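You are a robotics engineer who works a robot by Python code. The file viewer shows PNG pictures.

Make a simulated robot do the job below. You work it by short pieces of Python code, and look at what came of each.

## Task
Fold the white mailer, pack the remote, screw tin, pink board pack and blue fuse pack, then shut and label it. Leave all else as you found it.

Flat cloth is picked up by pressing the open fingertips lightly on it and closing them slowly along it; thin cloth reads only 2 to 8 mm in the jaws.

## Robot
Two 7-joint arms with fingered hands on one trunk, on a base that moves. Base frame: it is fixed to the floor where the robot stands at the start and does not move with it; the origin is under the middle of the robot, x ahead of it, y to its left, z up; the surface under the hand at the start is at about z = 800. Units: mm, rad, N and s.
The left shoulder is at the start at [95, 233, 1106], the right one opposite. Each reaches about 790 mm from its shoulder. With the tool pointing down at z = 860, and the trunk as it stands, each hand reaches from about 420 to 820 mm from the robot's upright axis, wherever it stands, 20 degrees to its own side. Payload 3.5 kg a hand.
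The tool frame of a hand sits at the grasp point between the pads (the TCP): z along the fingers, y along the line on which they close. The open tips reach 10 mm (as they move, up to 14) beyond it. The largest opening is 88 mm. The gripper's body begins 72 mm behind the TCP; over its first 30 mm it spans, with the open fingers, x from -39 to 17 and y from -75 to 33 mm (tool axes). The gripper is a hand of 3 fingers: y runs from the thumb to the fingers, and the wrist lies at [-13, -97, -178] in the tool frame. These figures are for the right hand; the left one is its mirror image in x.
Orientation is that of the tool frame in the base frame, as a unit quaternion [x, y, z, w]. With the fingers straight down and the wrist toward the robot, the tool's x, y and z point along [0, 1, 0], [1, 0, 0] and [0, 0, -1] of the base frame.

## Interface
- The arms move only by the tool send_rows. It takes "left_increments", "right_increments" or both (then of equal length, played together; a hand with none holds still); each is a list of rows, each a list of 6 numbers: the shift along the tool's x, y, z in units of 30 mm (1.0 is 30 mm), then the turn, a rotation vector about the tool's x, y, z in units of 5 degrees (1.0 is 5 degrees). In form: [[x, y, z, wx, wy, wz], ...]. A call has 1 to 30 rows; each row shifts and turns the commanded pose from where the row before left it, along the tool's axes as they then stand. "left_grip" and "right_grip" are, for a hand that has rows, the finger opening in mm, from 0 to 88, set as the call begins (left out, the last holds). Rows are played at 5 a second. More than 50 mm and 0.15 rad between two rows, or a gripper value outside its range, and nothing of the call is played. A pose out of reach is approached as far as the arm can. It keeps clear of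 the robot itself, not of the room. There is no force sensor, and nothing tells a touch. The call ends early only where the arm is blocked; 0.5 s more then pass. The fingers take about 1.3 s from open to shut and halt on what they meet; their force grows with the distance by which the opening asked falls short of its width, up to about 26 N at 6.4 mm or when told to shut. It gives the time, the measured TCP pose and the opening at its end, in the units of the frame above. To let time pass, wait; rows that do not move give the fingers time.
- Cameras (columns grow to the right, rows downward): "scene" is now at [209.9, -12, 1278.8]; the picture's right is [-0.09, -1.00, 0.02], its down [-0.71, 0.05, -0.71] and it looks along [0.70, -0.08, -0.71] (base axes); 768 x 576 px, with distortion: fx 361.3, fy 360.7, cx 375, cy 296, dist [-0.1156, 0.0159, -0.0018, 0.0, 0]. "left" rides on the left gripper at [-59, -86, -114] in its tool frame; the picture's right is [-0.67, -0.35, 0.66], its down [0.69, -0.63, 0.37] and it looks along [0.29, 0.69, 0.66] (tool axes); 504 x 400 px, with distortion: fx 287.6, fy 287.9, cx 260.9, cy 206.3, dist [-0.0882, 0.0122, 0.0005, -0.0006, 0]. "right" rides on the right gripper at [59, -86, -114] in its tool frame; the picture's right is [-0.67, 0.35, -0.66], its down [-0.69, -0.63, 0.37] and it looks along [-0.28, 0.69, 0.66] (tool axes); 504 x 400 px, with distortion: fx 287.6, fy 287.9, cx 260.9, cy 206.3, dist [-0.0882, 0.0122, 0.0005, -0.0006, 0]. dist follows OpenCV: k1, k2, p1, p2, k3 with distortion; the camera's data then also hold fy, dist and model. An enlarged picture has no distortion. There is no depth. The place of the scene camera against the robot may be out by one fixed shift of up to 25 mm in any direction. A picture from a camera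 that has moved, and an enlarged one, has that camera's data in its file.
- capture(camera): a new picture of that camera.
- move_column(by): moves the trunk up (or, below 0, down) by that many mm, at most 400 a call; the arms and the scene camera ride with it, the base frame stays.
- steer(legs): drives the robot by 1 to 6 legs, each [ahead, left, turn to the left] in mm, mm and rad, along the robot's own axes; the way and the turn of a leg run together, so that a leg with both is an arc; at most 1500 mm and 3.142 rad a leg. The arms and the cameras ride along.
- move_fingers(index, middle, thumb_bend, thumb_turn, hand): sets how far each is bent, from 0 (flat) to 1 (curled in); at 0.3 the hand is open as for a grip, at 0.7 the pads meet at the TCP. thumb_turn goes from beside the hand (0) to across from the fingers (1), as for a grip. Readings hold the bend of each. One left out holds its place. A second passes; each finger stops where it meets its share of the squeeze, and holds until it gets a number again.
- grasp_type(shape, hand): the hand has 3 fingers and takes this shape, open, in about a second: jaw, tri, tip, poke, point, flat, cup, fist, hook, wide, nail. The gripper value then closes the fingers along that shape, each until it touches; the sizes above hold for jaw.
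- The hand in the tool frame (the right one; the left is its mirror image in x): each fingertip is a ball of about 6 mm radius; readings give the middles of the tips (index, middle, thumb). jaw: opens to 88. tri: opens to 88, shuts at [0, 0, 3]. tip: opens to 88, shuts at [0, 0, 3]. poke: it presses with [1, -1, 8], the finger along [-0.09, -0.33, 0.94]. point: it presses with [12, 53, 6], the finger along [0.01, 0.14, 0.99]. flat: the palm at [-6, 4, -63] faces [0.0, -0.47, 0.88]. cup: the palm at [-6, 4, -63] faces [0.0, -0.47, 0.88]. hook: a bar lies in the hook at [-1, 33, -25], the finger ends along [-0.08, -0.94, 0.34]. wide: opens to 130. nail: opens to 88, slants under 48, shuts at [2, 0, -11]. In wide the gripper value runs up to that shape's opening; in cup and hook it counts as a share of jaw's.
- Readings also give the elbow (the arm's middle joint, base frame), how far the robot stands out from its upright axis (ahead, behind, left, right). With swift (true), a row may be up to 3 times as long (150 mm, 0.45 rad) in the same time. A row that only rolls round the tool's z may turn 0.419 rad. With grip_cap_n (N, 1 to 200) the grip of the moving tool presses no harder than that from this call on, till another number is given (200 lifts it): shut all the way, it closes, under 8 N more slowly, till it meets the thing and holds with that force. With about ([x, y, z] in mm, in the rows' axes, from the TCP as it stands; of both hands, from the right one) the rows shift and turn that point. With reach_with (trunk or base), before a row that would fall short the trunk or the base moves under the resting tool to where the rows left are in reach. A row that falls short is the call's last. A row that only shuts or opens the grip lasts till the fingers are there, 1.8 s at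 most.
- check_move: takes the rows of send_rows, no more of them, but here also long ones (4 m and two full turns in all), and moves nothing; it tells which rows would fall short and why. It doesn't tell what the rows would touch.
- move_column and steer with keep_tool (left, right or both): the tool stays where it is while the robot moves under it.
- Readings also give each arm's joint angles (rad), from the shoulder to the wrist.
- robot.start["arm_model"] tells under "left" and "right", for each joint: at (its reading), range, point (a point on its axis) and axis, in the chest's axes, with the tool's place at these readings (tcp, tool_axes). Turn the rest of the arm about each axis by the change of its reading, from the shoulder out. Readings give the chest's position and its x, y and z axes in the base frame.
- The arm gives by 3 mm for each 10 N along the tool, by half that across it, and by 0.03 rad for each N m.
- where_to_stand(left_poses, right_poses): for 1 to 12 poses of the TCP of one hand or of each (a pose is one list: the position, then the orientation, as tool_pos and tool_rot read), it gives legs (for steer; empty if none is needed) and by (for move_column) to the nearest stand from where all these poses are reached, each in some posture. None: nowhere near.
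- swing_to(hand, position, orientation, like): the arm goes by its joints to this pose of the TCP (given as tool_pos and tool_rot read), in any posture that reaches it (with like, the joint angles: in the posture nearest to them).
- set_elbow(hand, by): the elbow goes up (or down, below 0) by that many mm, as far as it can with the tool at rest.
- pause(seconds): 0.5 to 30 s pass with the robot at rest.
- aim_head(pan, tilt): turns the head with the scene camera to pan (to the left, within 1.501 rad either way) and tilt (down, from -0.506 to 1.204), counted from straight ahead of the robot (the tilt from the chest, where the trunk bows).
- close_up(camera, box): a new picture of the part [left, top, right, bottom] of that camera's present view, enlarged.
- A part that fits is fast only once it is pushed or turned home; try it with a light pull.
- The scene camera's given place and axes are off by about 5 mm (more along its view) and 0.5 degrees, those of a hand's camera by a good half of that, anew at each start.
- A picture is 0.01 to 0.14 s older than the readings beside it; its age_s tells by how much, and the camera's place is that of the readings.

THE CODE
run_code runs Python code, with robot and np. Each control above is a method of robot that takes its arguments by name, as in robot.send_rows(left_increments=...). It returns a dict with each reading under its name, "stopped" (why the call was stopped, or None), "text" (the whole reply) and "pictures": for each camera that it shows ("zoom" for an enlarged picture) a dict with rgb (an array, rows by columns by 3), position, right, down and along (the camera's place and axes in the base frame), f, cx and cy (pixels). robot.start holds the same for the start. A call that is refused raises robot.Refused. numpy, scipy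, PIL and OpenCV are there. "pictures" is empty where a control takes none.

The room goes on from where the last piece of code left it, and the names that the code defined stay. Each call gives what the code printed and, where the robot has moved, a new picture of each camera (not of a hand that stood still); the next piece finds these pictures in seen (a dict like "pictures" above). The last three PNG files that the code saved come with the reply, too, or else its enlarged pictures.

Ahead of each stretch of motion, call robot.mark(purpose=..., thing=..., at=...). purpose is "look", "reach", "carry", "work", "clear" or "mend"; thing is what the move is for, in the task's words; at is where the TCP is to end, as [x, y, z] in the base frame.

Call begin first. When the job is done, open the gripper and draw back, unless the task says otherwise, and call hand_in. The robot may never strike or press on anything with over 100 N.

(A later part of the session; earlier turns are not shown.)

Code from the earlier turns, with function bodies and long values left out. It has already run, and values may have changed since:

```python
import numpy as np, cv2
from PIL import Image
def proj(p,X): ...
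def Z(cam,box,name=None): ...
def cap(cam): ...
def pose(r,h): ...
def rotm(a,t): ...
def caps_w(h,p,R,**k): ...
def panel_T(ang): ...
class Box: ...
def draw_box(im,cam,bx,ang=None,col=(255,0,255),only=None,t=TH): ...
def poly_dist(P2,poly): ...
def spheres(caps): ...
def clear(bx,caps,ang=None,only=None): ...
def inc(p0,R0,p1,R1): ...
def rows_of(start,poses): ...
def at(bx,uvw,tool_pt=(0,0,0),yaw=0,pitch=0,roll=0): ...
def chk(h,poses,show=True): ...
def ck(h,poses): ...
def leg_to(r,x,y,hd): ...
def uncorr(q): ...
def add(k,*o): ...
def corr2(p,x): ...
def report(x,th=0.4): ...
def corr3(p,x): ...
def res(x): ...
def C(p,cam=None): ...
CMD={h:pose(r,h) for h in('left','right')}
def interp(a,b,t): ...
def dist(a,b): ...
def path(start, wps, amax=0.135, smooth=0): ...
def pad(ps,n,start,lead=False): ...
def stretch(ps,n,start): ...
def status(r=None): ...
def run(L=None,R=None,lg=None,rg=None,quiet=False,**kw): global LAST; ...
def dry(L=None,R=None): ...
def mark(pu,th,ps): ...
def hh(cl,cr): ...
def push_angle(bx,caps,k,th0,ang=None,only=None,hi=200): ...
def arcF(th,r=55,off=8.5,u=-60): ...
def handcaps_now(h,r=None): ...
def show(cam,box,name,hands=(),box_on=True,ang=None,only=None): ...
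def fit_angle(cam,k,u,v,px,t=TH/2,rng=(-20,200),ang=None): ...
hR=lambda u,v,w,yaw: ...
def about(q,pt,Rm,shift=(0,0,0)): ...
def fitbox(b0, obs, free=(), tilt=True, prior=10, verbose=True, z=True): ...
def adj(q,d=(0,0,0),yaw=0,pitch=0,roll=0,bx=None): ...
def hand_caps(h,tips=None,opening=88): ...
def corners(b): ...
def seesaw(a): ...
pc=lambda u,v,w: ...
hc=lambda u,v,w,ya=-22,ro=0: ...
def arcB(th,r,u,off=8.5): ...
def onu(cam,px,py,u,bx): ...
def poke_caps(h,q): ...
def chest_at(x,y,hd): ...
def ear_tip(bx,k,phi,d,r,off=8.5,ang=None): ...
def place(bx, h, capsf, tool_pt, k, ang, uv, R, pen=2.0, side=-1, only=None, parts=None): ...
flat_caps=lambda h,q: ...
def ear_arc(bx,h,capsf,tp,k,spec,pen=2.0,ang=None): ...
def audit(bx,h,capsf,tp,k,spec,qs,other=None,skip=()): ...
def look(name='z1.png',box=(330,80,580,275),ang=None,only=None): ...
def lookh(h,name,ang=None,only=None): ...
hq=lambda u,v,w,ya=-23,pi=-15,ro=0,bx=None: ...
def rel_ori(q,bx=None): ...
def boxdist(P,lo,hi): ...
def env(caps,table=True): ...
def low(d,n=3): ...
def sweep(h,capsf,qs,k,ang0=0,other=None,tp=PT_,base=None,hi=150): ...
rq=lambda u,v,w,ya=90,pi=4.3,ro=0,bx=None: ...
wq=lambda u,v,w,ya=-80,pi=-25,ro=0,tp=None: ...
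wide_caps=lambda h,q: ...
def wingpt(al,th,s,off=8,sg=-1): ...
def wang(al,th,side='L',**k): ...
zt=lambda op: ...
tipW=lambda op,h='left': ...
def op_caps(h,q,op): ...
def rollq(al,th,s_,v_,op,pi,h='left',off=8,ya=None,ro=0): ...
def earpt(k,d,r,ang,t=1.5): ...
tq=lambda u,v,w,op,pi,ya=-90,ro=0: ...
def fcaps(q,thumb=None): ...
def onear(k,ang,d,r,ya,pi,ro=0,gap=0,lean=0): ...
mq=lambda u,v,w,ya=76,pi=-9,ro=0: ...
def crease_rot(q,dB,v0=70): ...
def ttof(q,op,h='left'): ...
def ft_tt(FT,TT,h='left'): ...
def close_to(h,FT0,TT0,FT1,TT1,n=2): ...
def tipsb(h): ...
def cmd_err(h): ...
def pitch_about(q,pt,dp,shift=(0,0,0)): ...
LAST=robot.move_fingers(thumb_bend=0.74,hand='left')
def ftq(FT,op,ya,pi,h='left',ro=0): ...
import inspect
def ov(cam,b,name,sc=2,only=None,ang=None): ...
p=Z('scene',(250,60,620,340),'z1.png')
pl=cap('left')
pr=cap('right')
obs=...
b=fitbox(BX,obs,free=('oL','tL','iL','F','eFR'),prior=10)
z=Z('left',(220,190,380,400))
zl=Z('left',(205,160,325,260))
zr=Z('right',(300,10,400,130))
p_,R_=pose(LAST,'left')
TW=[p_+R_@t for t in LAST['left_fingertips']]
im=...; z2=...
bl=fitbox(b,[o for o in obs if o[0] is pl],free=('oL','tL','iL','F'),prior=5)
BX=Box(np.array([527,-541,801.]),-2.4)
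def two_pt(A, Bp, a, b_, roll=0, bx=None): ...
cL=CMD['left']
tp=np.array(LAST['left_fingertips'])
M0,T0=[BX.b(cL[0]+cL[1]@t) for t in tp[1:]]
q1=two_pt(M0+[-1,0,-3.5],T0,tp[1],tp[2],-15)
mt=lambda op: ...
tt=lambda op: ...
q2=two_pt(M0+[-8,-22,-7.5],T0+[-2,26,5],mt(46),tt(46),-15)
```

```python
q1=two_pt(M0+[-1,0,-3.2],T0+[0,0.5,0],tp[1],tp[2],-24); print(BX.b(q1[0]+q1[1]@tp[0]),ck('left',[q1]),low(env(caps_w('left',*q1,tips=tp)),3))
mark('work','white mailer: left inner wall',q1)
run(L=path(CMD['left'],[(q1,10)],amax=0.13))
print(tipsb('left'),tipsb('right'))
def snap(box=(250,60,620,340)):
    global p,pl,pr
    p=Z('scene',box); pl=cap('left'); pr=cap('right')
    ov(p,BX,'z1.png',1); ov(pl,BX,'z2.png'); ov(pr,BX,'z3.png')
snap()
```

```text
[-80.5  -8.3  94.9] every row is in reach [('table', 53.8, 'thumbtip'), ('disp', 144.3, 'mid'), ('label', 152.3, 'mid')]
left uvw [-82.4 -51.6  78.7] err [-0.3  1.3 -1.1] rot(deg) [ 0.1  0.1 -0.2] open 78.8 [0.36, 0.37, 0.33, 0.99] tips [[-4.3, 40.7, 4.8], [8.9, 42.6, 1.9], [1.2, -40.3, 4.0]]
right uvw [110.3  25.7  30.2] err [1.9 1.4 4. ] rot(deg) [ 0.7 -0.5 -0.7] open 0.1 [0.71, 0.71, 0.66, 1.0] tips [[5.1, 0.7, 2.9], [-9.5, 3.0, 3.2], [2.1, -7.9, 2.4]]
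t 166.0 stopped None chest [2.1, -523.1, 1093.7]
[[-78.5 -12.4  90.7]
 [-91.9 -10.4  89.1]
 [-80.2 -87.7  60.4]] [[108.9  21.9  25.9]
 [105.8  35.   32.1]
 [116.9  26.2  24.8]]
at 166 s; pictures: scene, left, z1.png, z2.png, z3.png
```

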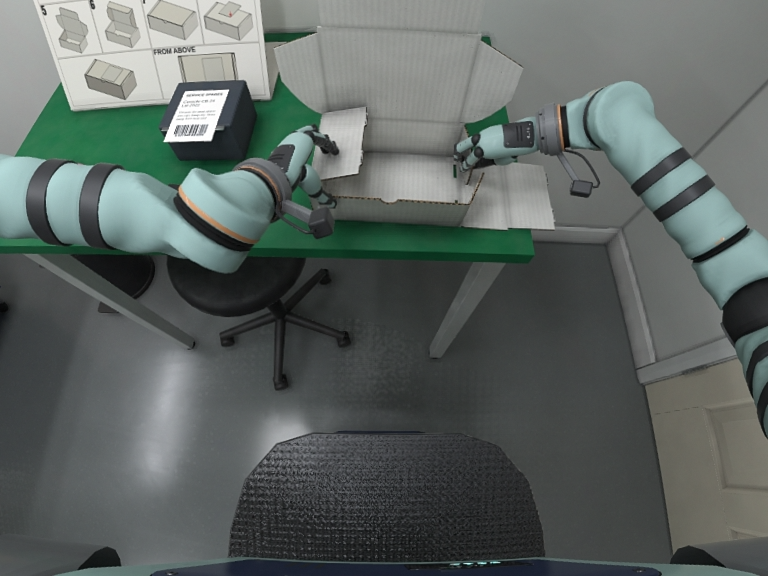

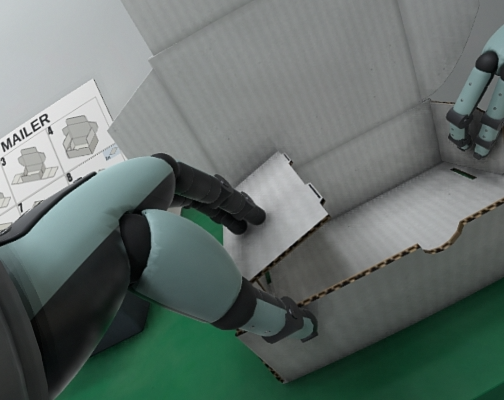

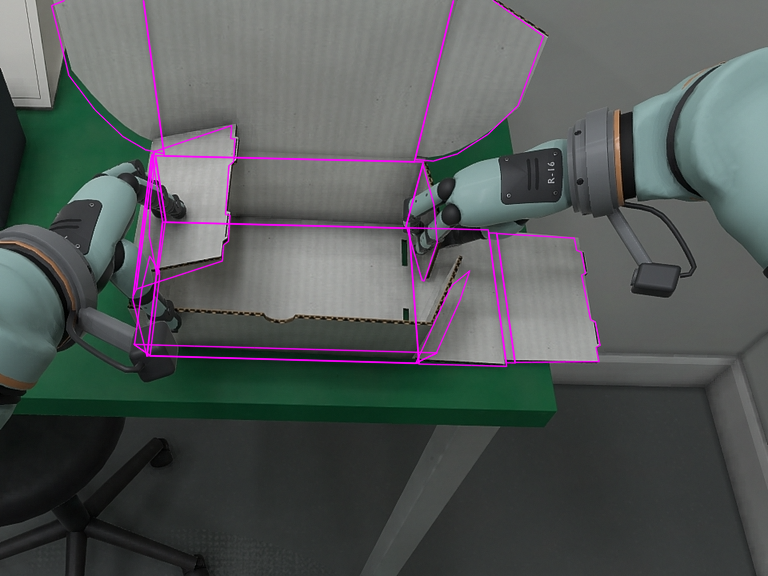

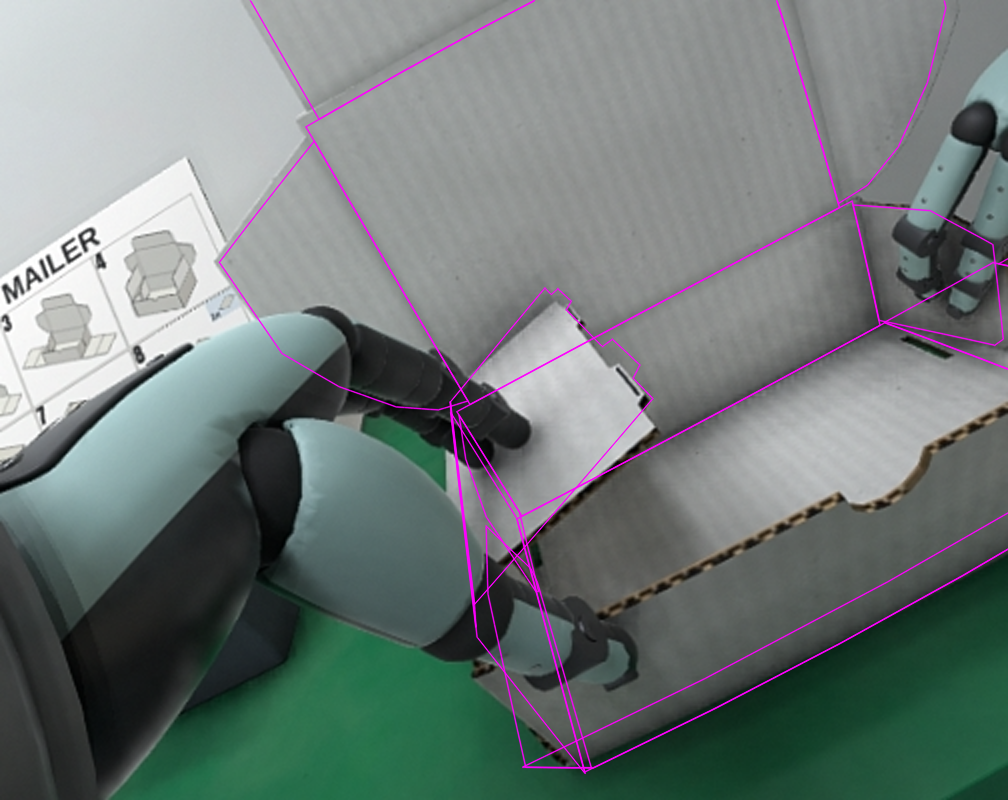

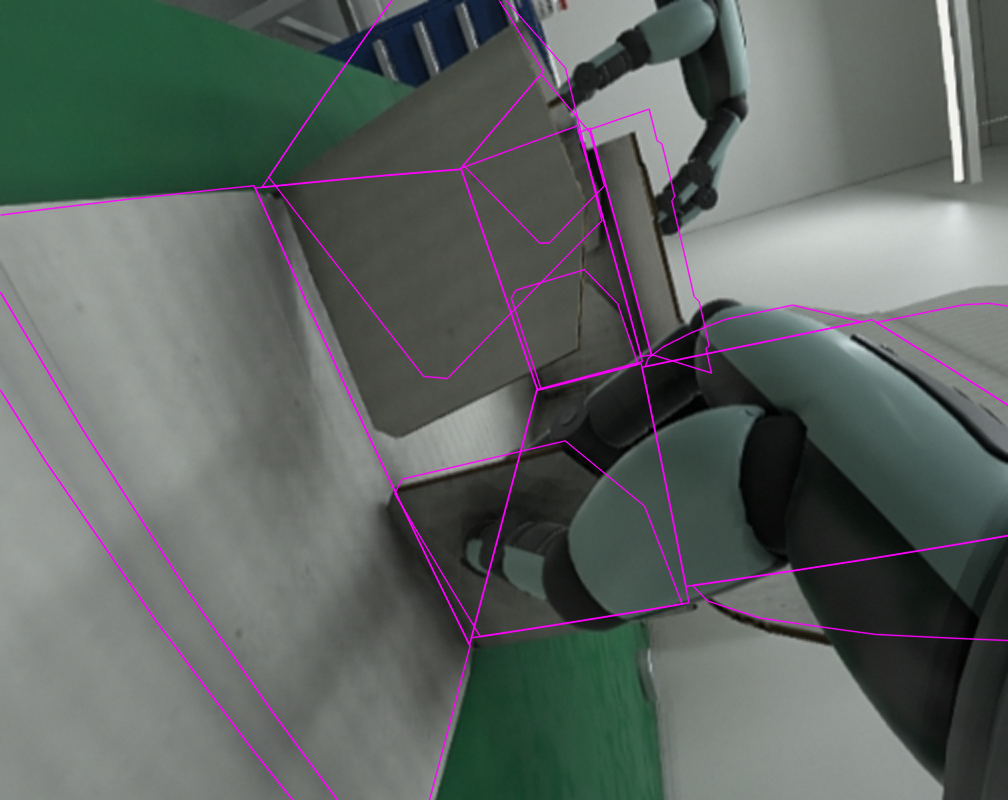

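```python
for nm,c,sc in(('z1.png',p,2),('z2.png',pl,2)):
    Image.fromarray(cv2.resize(c['rgb'],None,fx=sc,fy=sc,interpolation=cv2.INTER_CUBIC)).save(nm)
```

```text
at 166 s; pictures: z1.png, z2.png
```

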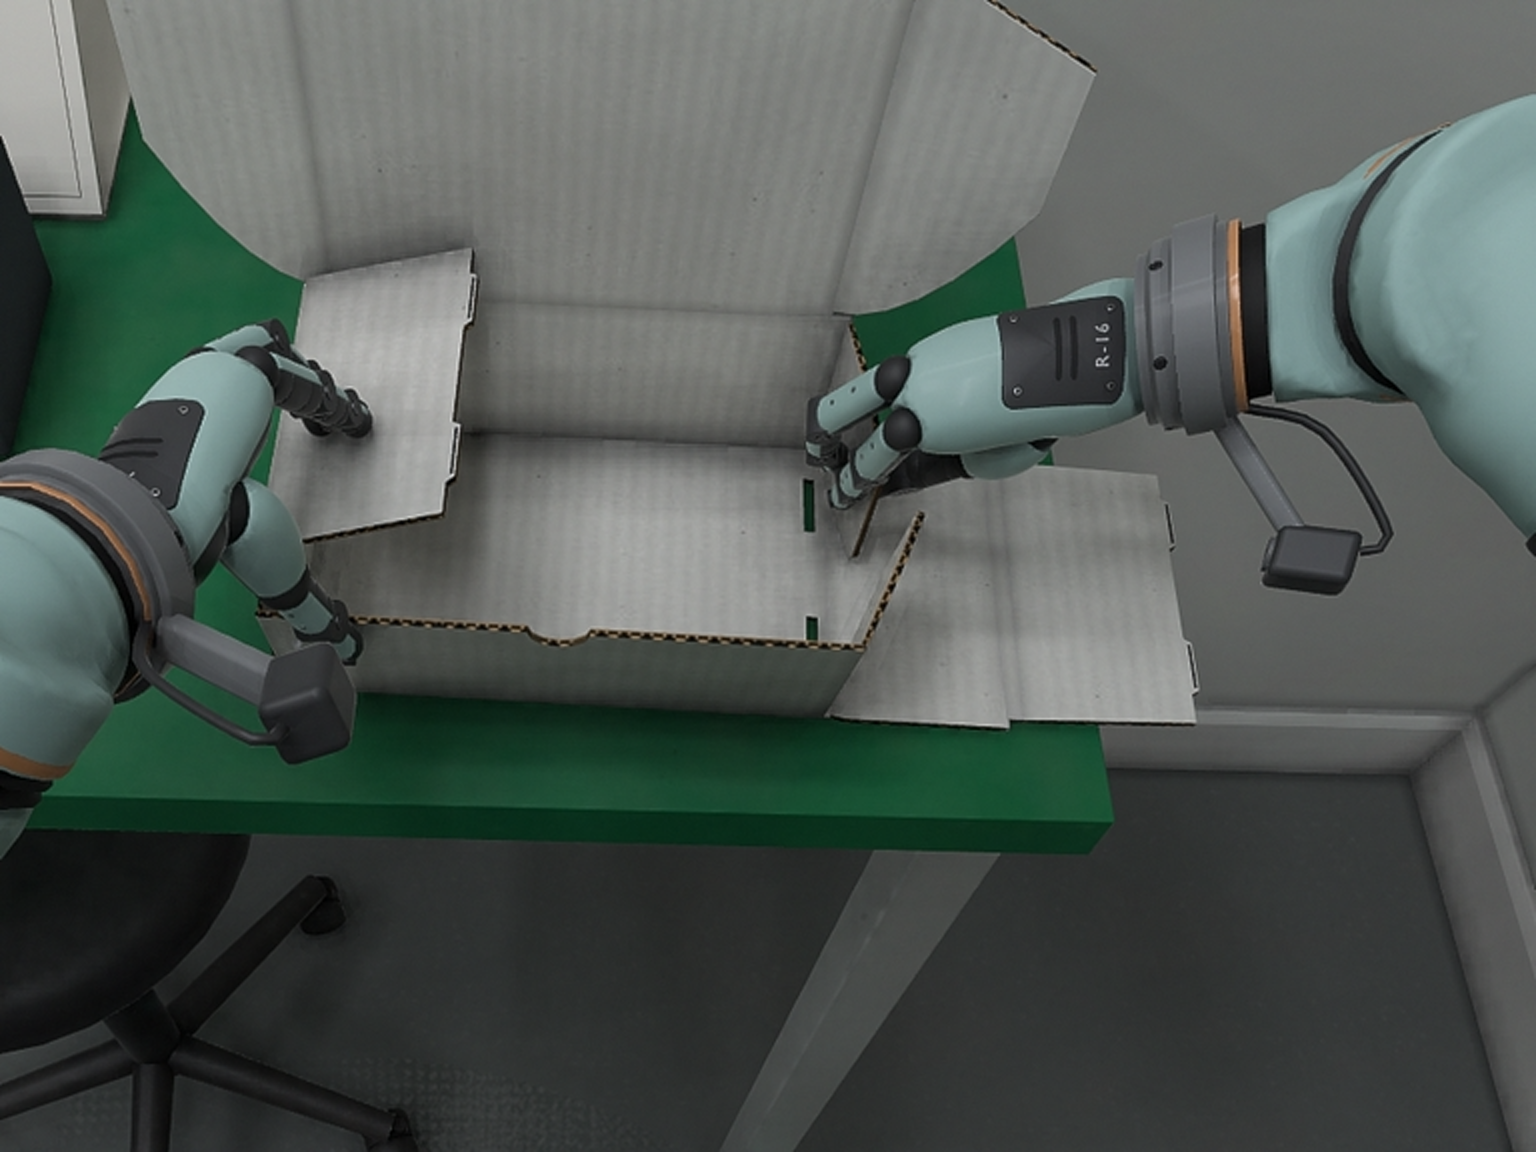

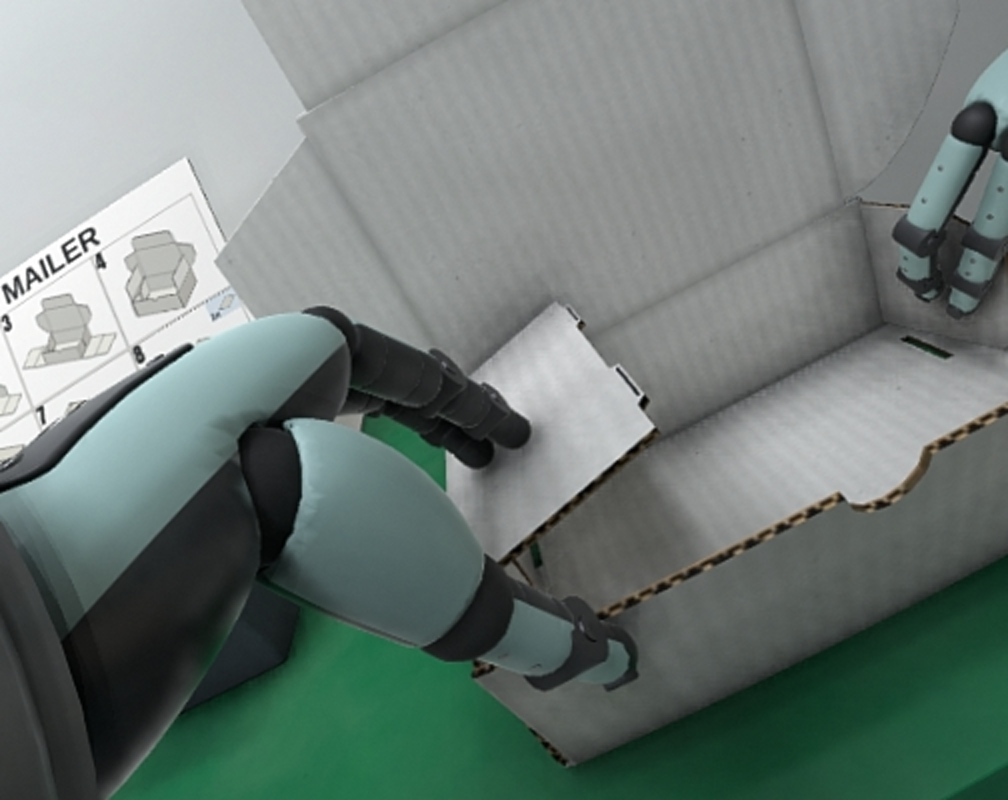

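```python
H=lambda c,k,u,v,t,x,y,s=2:(c,k,u,v,t,(x+.5)/s-.5,(y+.5)/s-.5)
obs=[H(p,'iL',-250.5,63.5,0,472,249),H(p,'iL',-250.5,-63.5,0,443,514),H(p,'iL',-184,66.5,0,304,281),H(p,'F',-105,-138,1.5,256,614),H(p,'F',105,-138,1.5,866,648),H(p,'eFR',170.3,-120.5,1.5,922,513),
H(p,'base',102,51,3,809,480),H(p,'base',102,22.3,3,810,531),H(p,'base',102,-22.3,3,812,617),H(p,'iR',251.6,-63.3,1.5,1196,722),H(p,'iR',251.6,63.3,1.5,1157,476),H(p,'oR',178.8,-70.3,1.5,1009,727),
H(pl,'iL',-250.5,63.5,0,555,302),H(pl,'iL',-250.5,-63.5,0,655,428),H(pl,'F',-105,-138,1.5,474,675),H(pl,'base',-108,-70,0,570,766),H(pl,'base',102,51,3,903,338),H(pl,'base',102,22.3,3,951,356)]
BX.ang['F']=78
b=fitbox(BX,obs,free=('oL','tL','iL','F','eFR'),prior=8)
p_,R_=pose(LAST,'left'); print([b.b(p_+R_@t) for t in LAST['left_fingertips']]); print(clear(b,handcaps_now('left'),only=['F','iL','tL']))
ov(p,b,'z1.png',1); ov(pl,b,'z2.png'); ov(pr,b,'z3.png')
```

```text
o [ 531.3 -539.7  803. ] rel [-1.5  4.3  2. ] hd -4.1 tilt [-0.5 -0.4 -0. ] {'F': 75.7, 'eBR': 80.8, 'B': 89.5, 'lid': -2.8, 'dR': 22.0, 'eBL': 89.0, 'eFR': 68.2, 'oR': 0.0, 'eFL': 96.0, 'oL': 89.4, 'tL': 28.4, 'iL': 49.3}
res [4.9 3.2 1.4 2.1 1.  0.1 0.7 0.9 0.5 0.9 0.6 1.4 0.8 3.1 1.8 4.4 4.9 5.8]
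[array([-75.8, -19.8,  89. ]), array([-89.3, -18.2,  87.5]), array([-75.5, -94.8,  58.1])]
{'F': (2.1, 'thumbtip'), 'iL': (-2.6, 'idxtip'), 'tL': (12.3, 'midtip')}
at 166 s; pictures: z1.png, z2.png, z3.png
```

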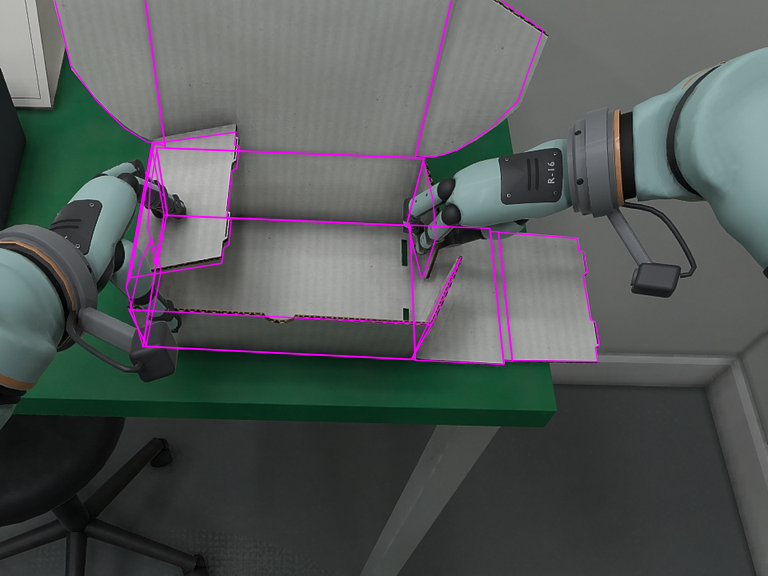

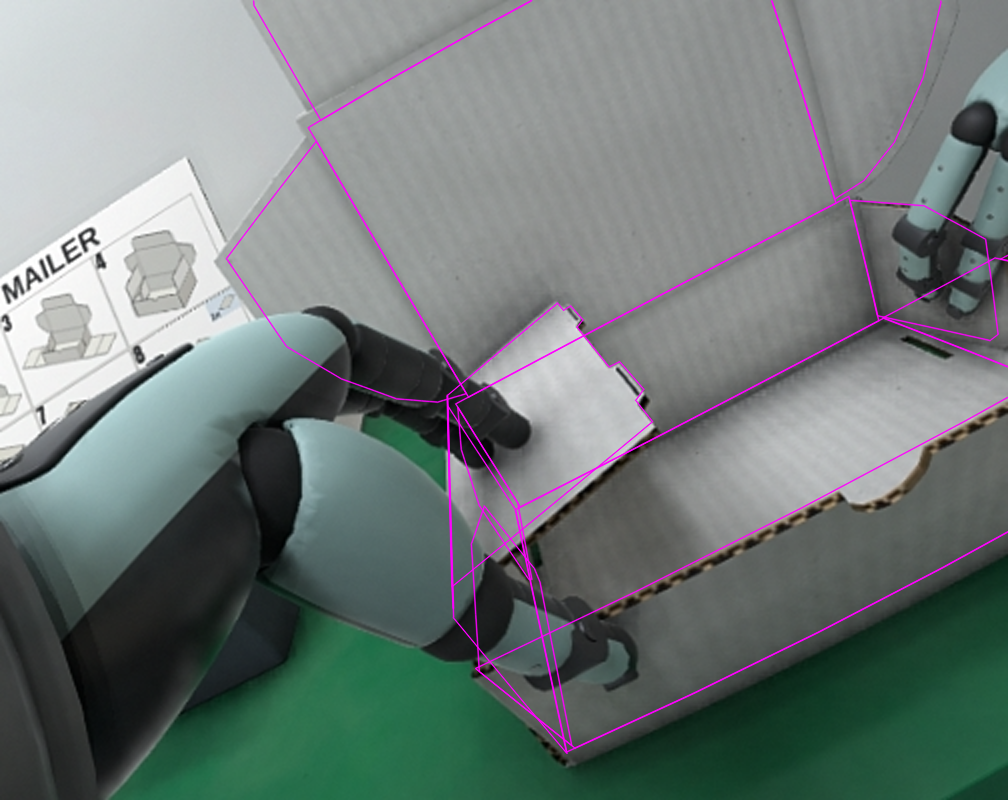

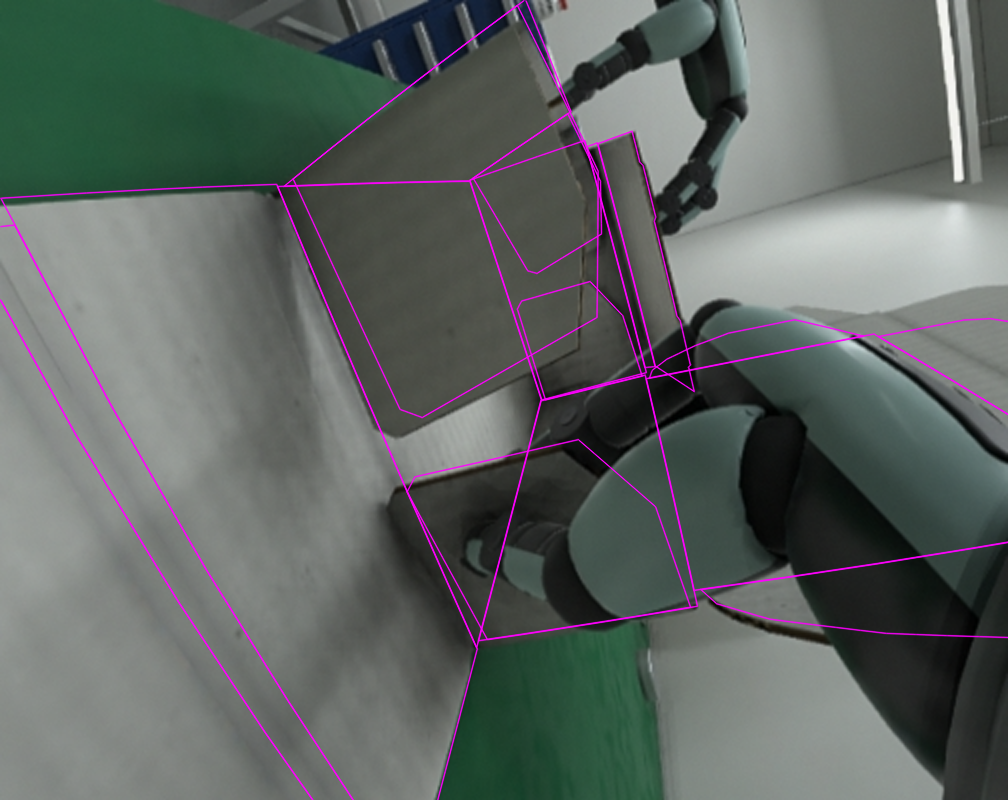

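```python
BX=Box(np.array([531,-540,801.]),-4.1); BX.ang=dict(b.ang)
def cmdtips(h,tp=None):
    tp=np.array(LAST[h+'_fingertips']) if tp is None else tp; c=CMD[h]; return np.array([BX.b(c[0]+c[1]@t) for t in tp])
tp=np.array(LAST['left_fingertips']); I0,M0,T0=cmdtips('left'); print(I0,M0,T0)
q1=two_pt(M0+[-0.5,0,-6],T0,tp[1],tp[2],-28); print([BX.b(q1[0]+q1[1]@t) for t in tp],dist(q1,CMD['left']))
mark('work','white mailer: left inner wall and front wall',q1)
run(L=path(CMD['left'],[(q1,4)],amax=0.1))
print(tipsb('left'))
tp=np.array(LAST['left_fingertips']); I0,M0,T0=cmdtips('left')
tp2=tp+np.array([[0,-8,1],[0,-8,1],[0,8,1]])
q2=two_pt(M0+[-2,-6,0],T0+[0,10,2],tp2[1],tp2[2],-28); print([BX.b(q2[0]+q2[1]@t) for t in tp2],dist(q2,CMD['left']))
snap()
```

```text
[-76.6 -19.9  91.7] [-90.1 -18.3  90. ] [-75.8 -95.3  61.5]
[array([-77.3, -19.9,  86.6]), array([-90.6, -18.3,  84. ]), array([-75.4, -96.9,  61. ])] (np.float64(2.972135407295209), np.float64(0.08685403035410404))
left uvw [-79.6 -59.   77.1] err [0.  0.8 0.2] rot(deg) [ 0.5  0.  -0.1] open 77.8 [0.35, 0.33, 0.36, 0.98] tips [[-5.0, 44.7, 3.9], [8.6, 46.6, 3.2], [-0.1, -44.7, 2.1]]
right uvw [110.7  25.   30.1] err [1.8 1.4 3.9] rot(deg) [ 0.7 -0.5 -0.7] open 0.1 [0.71, 0.71, 0.66, 1.0] tips [[5.1, 0.7, 2.9], [-9.5, 3.0, 3.2], [2.1, -7.9, 2.4]]
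t 167.1 stopped None chest [1.6, -523.1, 1093.8]
[[ -77.3  -15.7   89.4]
 [ -90.   -13.4   84.8]
 [ -74.8 -100.8   61.8]]
[array([-79.3, -22. ,  88.7]), array([-92.1, -20.2,  84.2]), array([-74.8, -91.2,  64.1])] (np.float64(3.0131572496693617), np.float64(0.05886224195161393))
at 167 s; pictures: scene, left, z1.png, z2.png, z3.png
```

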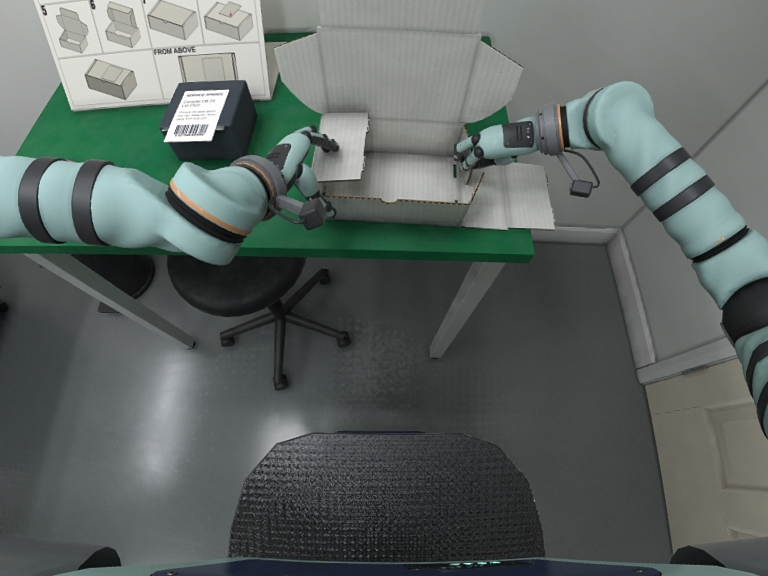

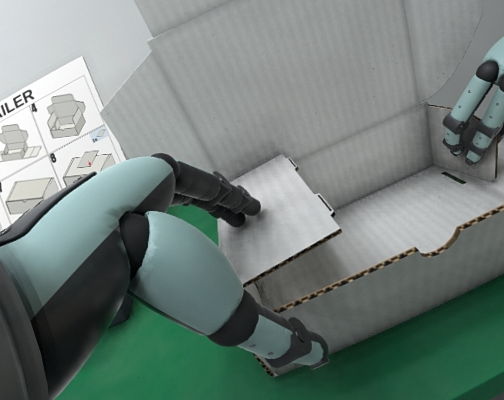

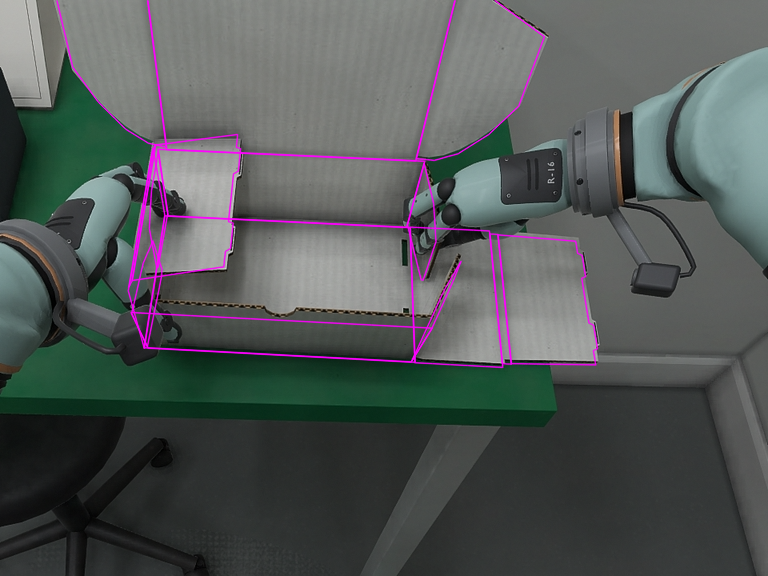

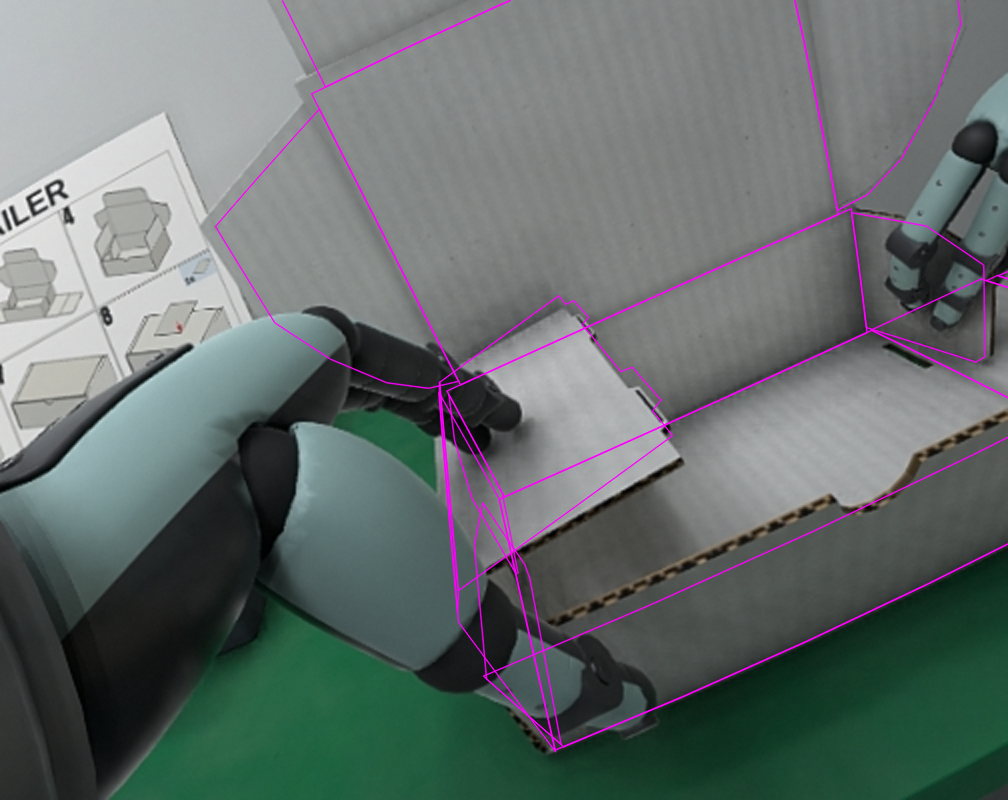

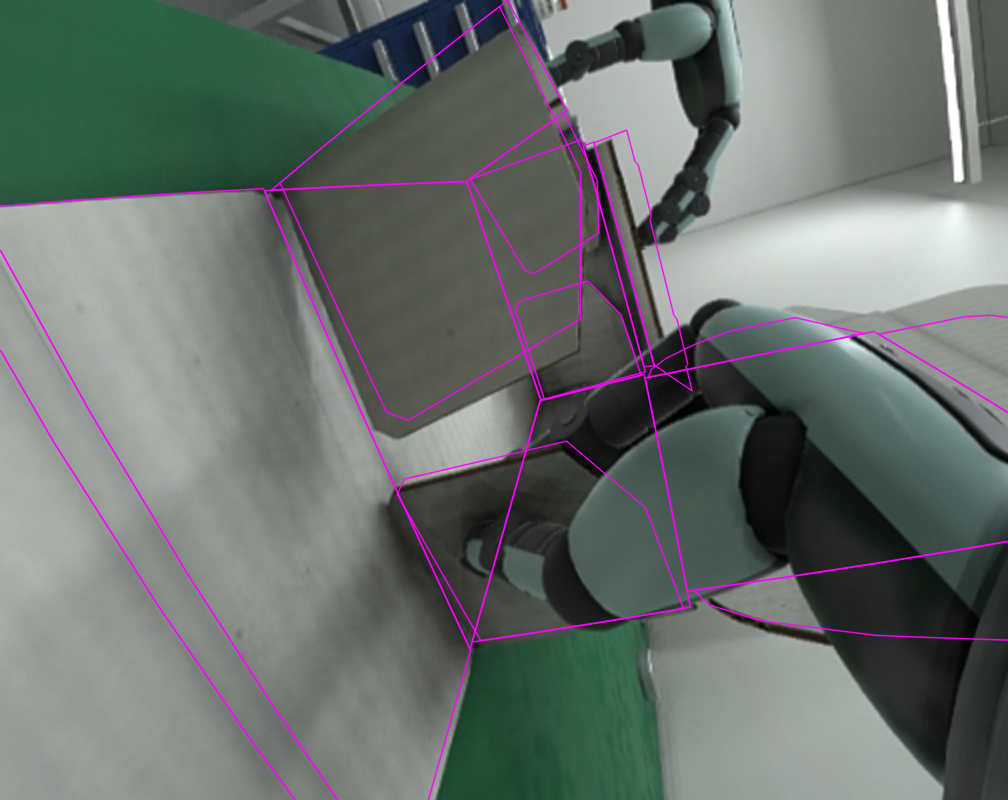

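```python
BX.ang.update(F=81,tL=33,iL=54,oL=89.5,eFL=92)
ov(p,BX,'z1.png',1); ov(pl,BX,'z2.png')
tp=np.array(LAST['left_fingertips']); I0,M0,T0=cmdtips('left'); print(I0,M0,T0)
cL=CMD['left']
# key poses
kA=at(BX,(-83,-16,85),tipW(78),-40,-20,-12)
kB=at(BX,(-73,-12,81),tipW(78),-68,-20,-3)
kC=ftq((-68,-8,73),43,-90,-24)
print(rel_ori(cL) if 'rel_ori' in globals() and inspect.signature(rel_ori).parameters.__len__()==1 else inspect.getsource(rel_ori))
P1=path(cL,[(kA,25),(kB,25)],smooth=1)
for q in P1:
    c=caps_w('left',*q,tips=tp); print([BX.b(q[0]+q[1]@t) for t in tp],low(clear(BX,c),4),low(env(c),2))
dry(L=P1+path(kB,[(kC,12)]))
```

```text
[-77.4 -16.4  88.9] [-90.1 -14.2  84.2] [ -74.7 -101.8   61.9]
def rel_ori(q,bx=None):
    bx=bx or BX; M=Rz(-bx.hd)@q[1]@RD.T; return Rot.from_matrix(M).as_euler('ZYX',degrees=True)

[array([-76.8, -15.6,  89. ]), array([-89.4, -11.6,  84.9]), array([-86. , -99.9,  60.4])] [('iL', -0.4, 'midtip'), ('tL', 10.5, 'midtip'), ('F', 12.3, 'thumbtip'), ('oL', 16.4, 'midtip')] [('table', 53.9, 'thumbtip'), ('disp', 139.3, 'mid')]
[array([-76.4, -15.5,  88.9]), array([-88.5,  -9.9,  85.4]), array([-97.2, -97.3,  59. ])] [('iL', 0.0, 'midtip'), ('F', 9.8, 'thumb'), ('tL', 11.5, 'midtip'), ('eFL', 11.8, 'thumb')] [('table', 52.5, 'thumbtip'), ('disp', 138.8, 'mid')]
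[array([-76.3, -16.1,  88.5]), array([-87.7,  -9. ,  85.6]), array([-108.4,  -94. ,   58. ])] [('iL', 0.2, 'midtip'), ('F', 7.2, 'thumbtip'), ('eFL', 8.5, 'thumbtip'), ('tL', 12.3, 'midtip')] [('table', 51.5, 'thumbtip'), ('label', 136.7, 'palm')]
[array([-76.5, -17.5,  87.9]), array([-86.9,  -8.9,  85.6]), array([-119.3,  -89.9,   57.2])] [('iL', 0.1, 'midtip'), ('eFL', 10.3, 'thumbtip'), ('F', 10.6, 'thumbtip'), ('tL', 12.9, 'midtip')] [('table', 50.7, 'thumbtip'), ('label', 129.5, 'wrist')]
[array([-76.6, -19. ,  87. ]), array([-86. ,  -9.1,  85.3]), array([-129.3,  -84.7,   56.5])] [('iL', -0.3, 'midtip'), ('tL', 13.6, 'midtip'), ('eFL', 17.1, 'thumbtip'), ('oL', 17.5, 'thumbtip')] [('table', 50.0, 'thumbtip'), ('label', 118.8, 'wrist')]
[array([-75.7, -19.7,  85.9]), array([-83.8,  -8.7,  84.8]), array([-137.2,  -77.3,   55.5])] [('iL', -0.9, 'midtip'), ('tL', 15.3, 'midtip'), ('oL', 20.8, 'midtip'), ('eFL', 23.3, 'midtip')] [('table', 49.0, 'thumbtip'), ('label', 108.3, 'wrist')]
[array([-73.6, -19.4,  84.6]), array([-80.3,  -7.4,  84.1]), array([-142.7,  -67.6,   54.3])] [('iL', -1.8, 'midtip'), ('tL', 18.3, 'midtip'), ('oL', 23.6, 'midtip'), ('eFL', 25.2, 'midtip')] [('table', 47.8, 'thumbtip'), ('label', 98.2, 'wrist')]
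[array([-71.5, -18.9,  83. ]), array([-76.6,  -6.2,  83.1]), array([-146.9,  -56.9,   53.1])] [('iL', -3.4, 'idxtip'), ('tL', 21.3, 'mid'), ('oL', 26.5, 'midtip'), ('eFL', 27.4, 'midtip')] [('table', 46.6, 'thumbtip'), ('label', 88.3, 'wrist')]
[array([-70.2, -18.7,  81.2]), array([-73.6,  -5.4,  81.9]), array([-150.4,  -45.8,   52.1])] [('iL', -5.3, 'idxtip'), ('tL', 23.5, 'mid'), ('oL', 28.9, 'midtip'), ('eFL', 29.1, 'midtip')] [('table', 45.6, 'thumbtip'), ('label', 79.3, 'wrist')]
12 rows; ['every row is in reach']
at 167 s; pictures: scene, z1.png, z2.png
```

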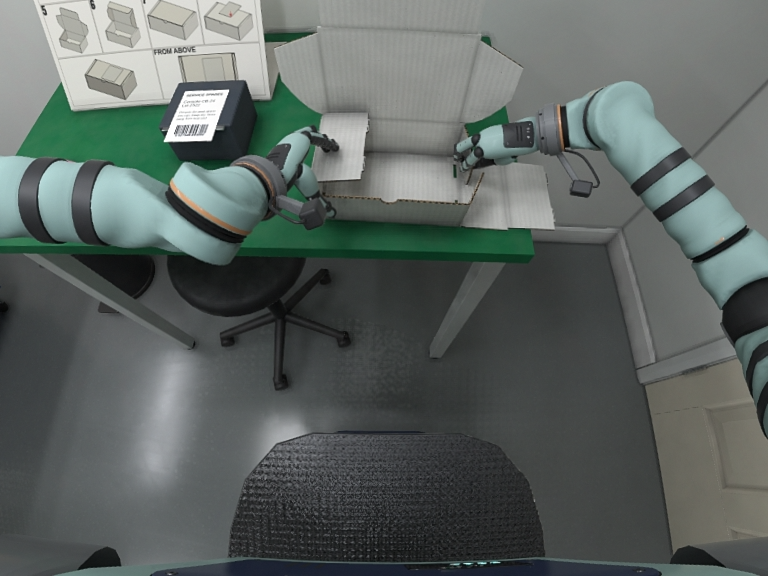

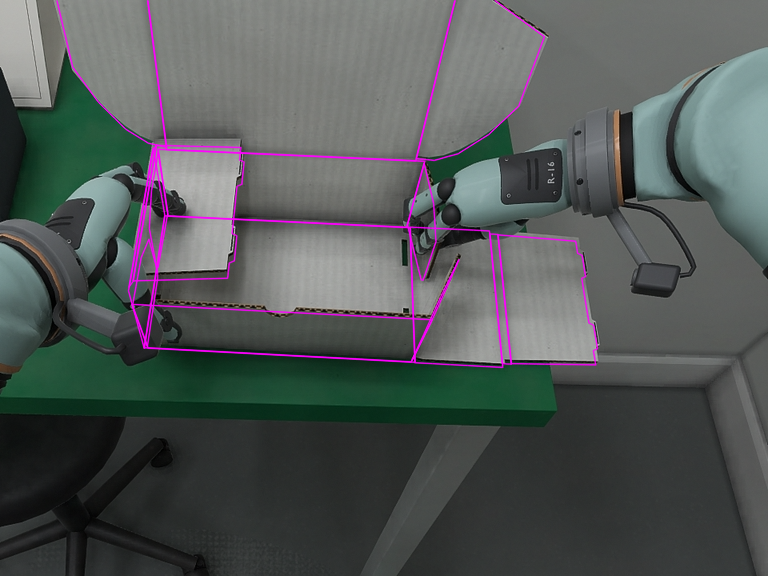

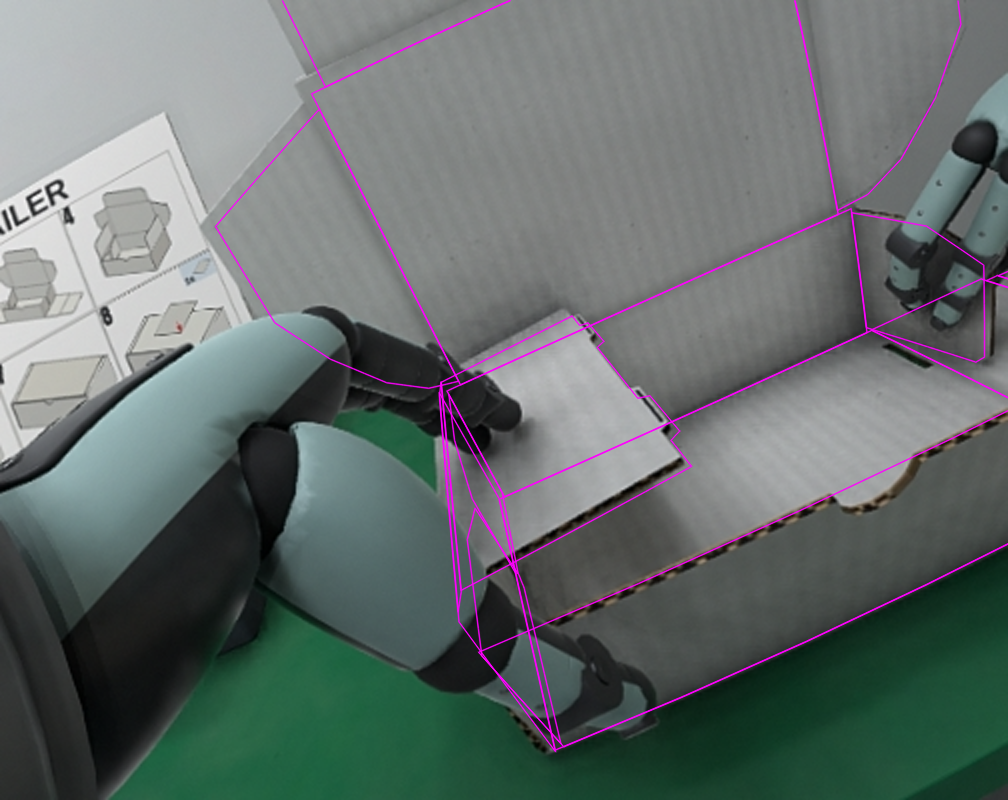

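```python
mark('work','white mailer: roll left inner wall',kC)
run(L=P1)
print(tipsb('left'))
snap()
```

```text
left uvw [-111.6  -28.8   68.9] err [ 0.6  1.3 -0.5] rot(deg) [-0.1 -0.1 -0.3] open 76.9 [0.35, 0.35, 0.36, 0.98] tips [[-5.0, 44.7, 3.9], [8.9, 44.0, 4.0], [0.0, -46.1, 1.9]]
right uvw [110.5  24.9  30.2] err [1.6 1.3 4. ] rot(deg) [ 0.6 -0.5 -0.7] open 0.1 [0.71, 0.71, 0.67, 1.0] tips [[5.1, 0.7, 2.9], [-9.5, 3.0, 3.2], [0.6, -8.5, 1.9]]
t 169.3 stopped None chest [2.5, -522.9, 1093.2]
[[ -69.5  -17.6   80.8]
 [ -75.    -4.8   79.8]
 [-151.2  -44.6   51.3]]
at 169 s; pictures: scene, left, z1.png, z2.png, z3.png
```

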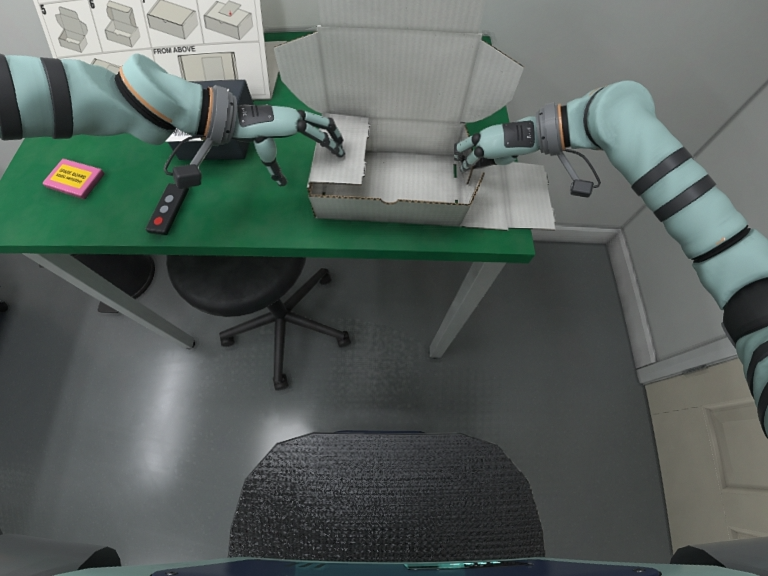

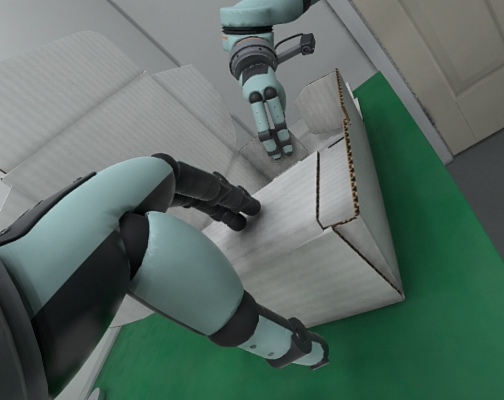

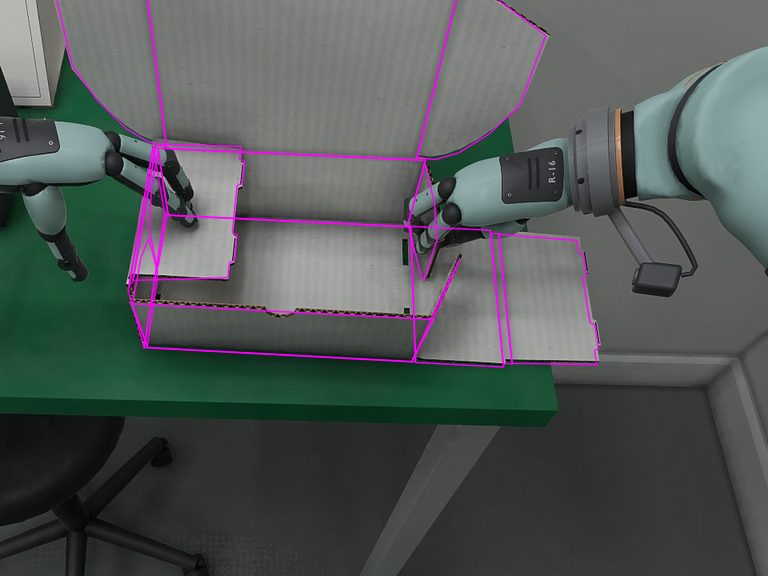

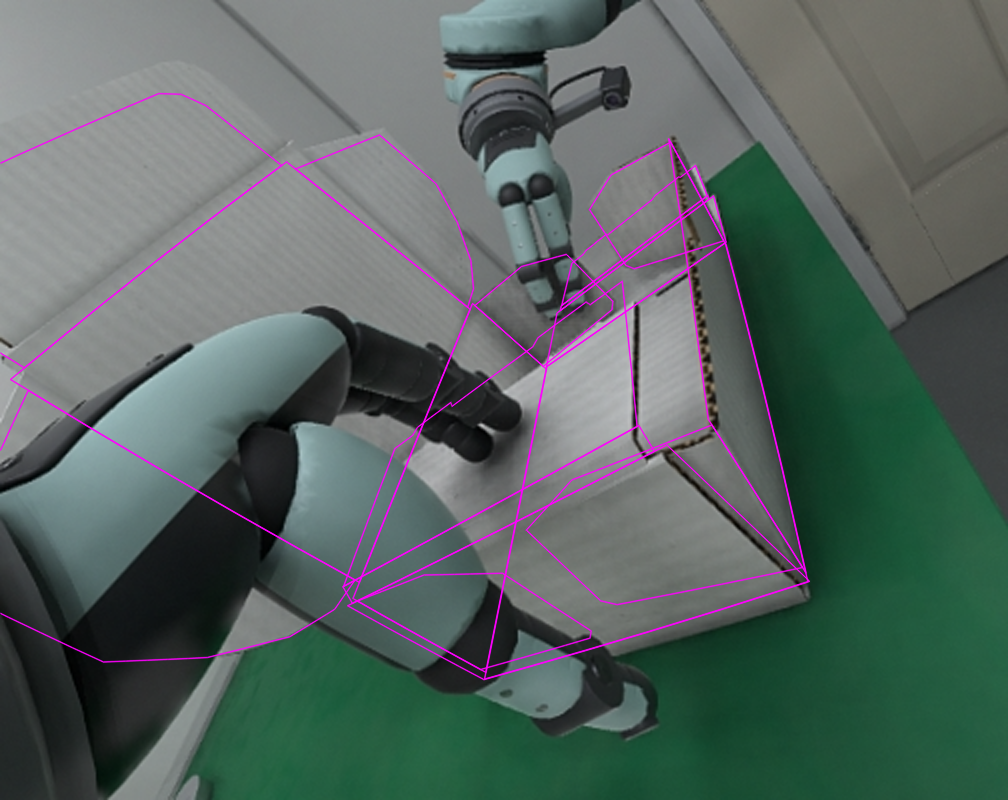

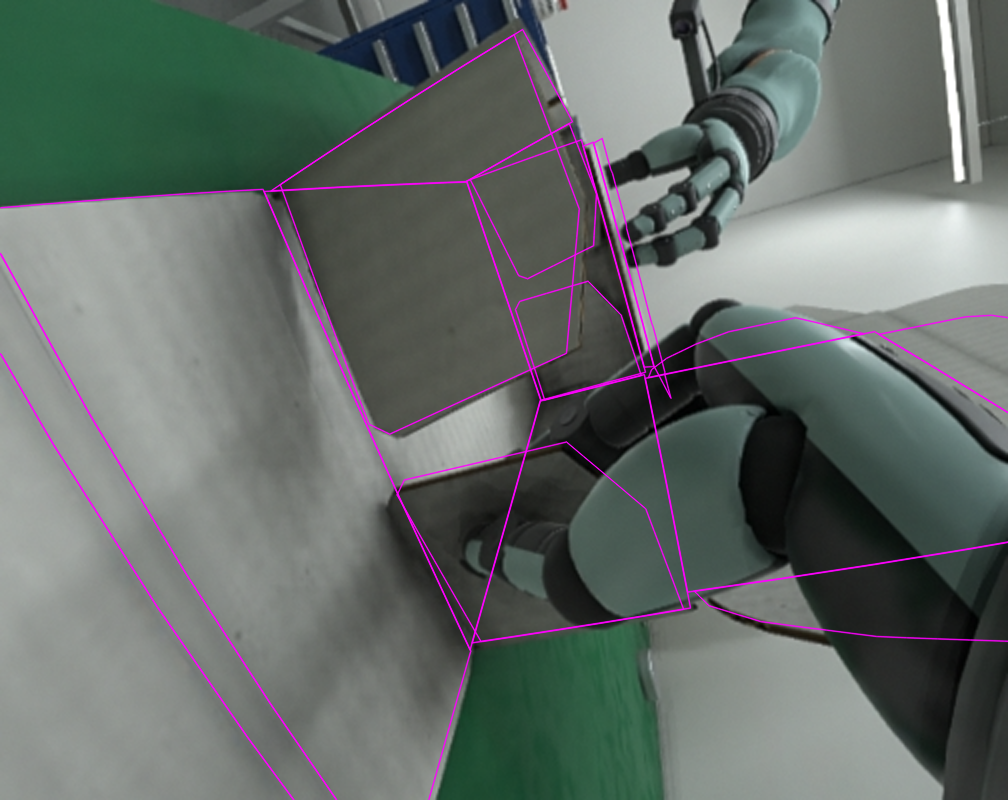

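```python
BX.ang.update(tL=36,iL=56,F=80.5)
kC=ftq((-68,-8,74),41,-88,-24); kD=ftq((-66.5,-4,45),41,-90,-15)
P2=path(CMD['left'],[(kC,9),(kD,9)],smooth=1)
for i,q in enumerate(P2):
    op=max(41,78-13*(i+1)); c=op_caps('left',q,op); cl=clear(BX,c); cl.pop('iL'); print(op,BX.b(q[0]+q[1]@tipW(op)),ttof(q,op),low(cl,3),low(env(c),2),hh(c,handcaps_now('right')))
dry(L=P2)
```

```text
65 [-70.9 -11.9  78.2] [-138.9  -33.1   51.7] [('oL', 22.5, 'thumbtip'), ('tL', 23.5, 'mid'), ('eFL', 27.5, 'thumbtip')] [('table', 45.2, 'thumbtip'), ('label', 69.8, 'wrist')] (158.3, 'idxtip', 'mid')
52 [-69.7 -10.7  75.8] [-127.2  -22.1   52.6] [('oL', 10.8, 'thumbtip'), ('eFL', 16.1, 'thumbtip'), ('tL', 17.8, 'thumb')] [('table', 46.1, 'thumbtip'), ('label', 62.7, 'wrist')] (156.3, 'midtip', 'mid')
41 [-69.7  -8.6  71.6] [-117.8  -14.1   52.4] [('oL', 1.3, 'thumbtip'), ('eFL', 7.0, 'thumbtip'), ('tL', 11.4, 'thumb')] [('table', 45.9, 'thumbtip'), ('label', 59.4, 'wrist')] (155.2, 'midtip', 'mid')
41 [-67.5  -6.7  64.5] [-116.4  -10.2   47. ] [('oL', 0.0, 'thumbtip'), ('eFL', 5.8, 'thumbtip'), ('eBL', 11.5, 'thumbtip')] [('table', 40.5, 'thumbtip'), ('label', 59.2, 'wrist')] (152.4, 'midtip', 'mid')
41 [-66.9  -5.4  54.8] [-116.7   -8.2   39.9] [('oL', 0.4, 'thumbtip'), ('eFL', 6.2, 'thumbtip'), ('eBL', 9.9, 'thumbtip')] [('table', 33.4, 'thumbtip'), ('disp', 60.1, 'wrist')] (151.2, 'mid', 'mid')
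41 [-66.5  -4.   45. ] [-117.    -6.3   32.7] [('oL', 0.8, 'thumbtip'), ('eFL', 6.6, 'thumbtip'), ('eBL', 8.4, 'thumbtip')] [('table', 26.2, 'thumbtip'), ('disp', 58.9, 'wrist')] (148.5, 'mid', 'mid')
6 rows; ['every row is in reach']
at 169 s; pictures: scene
```

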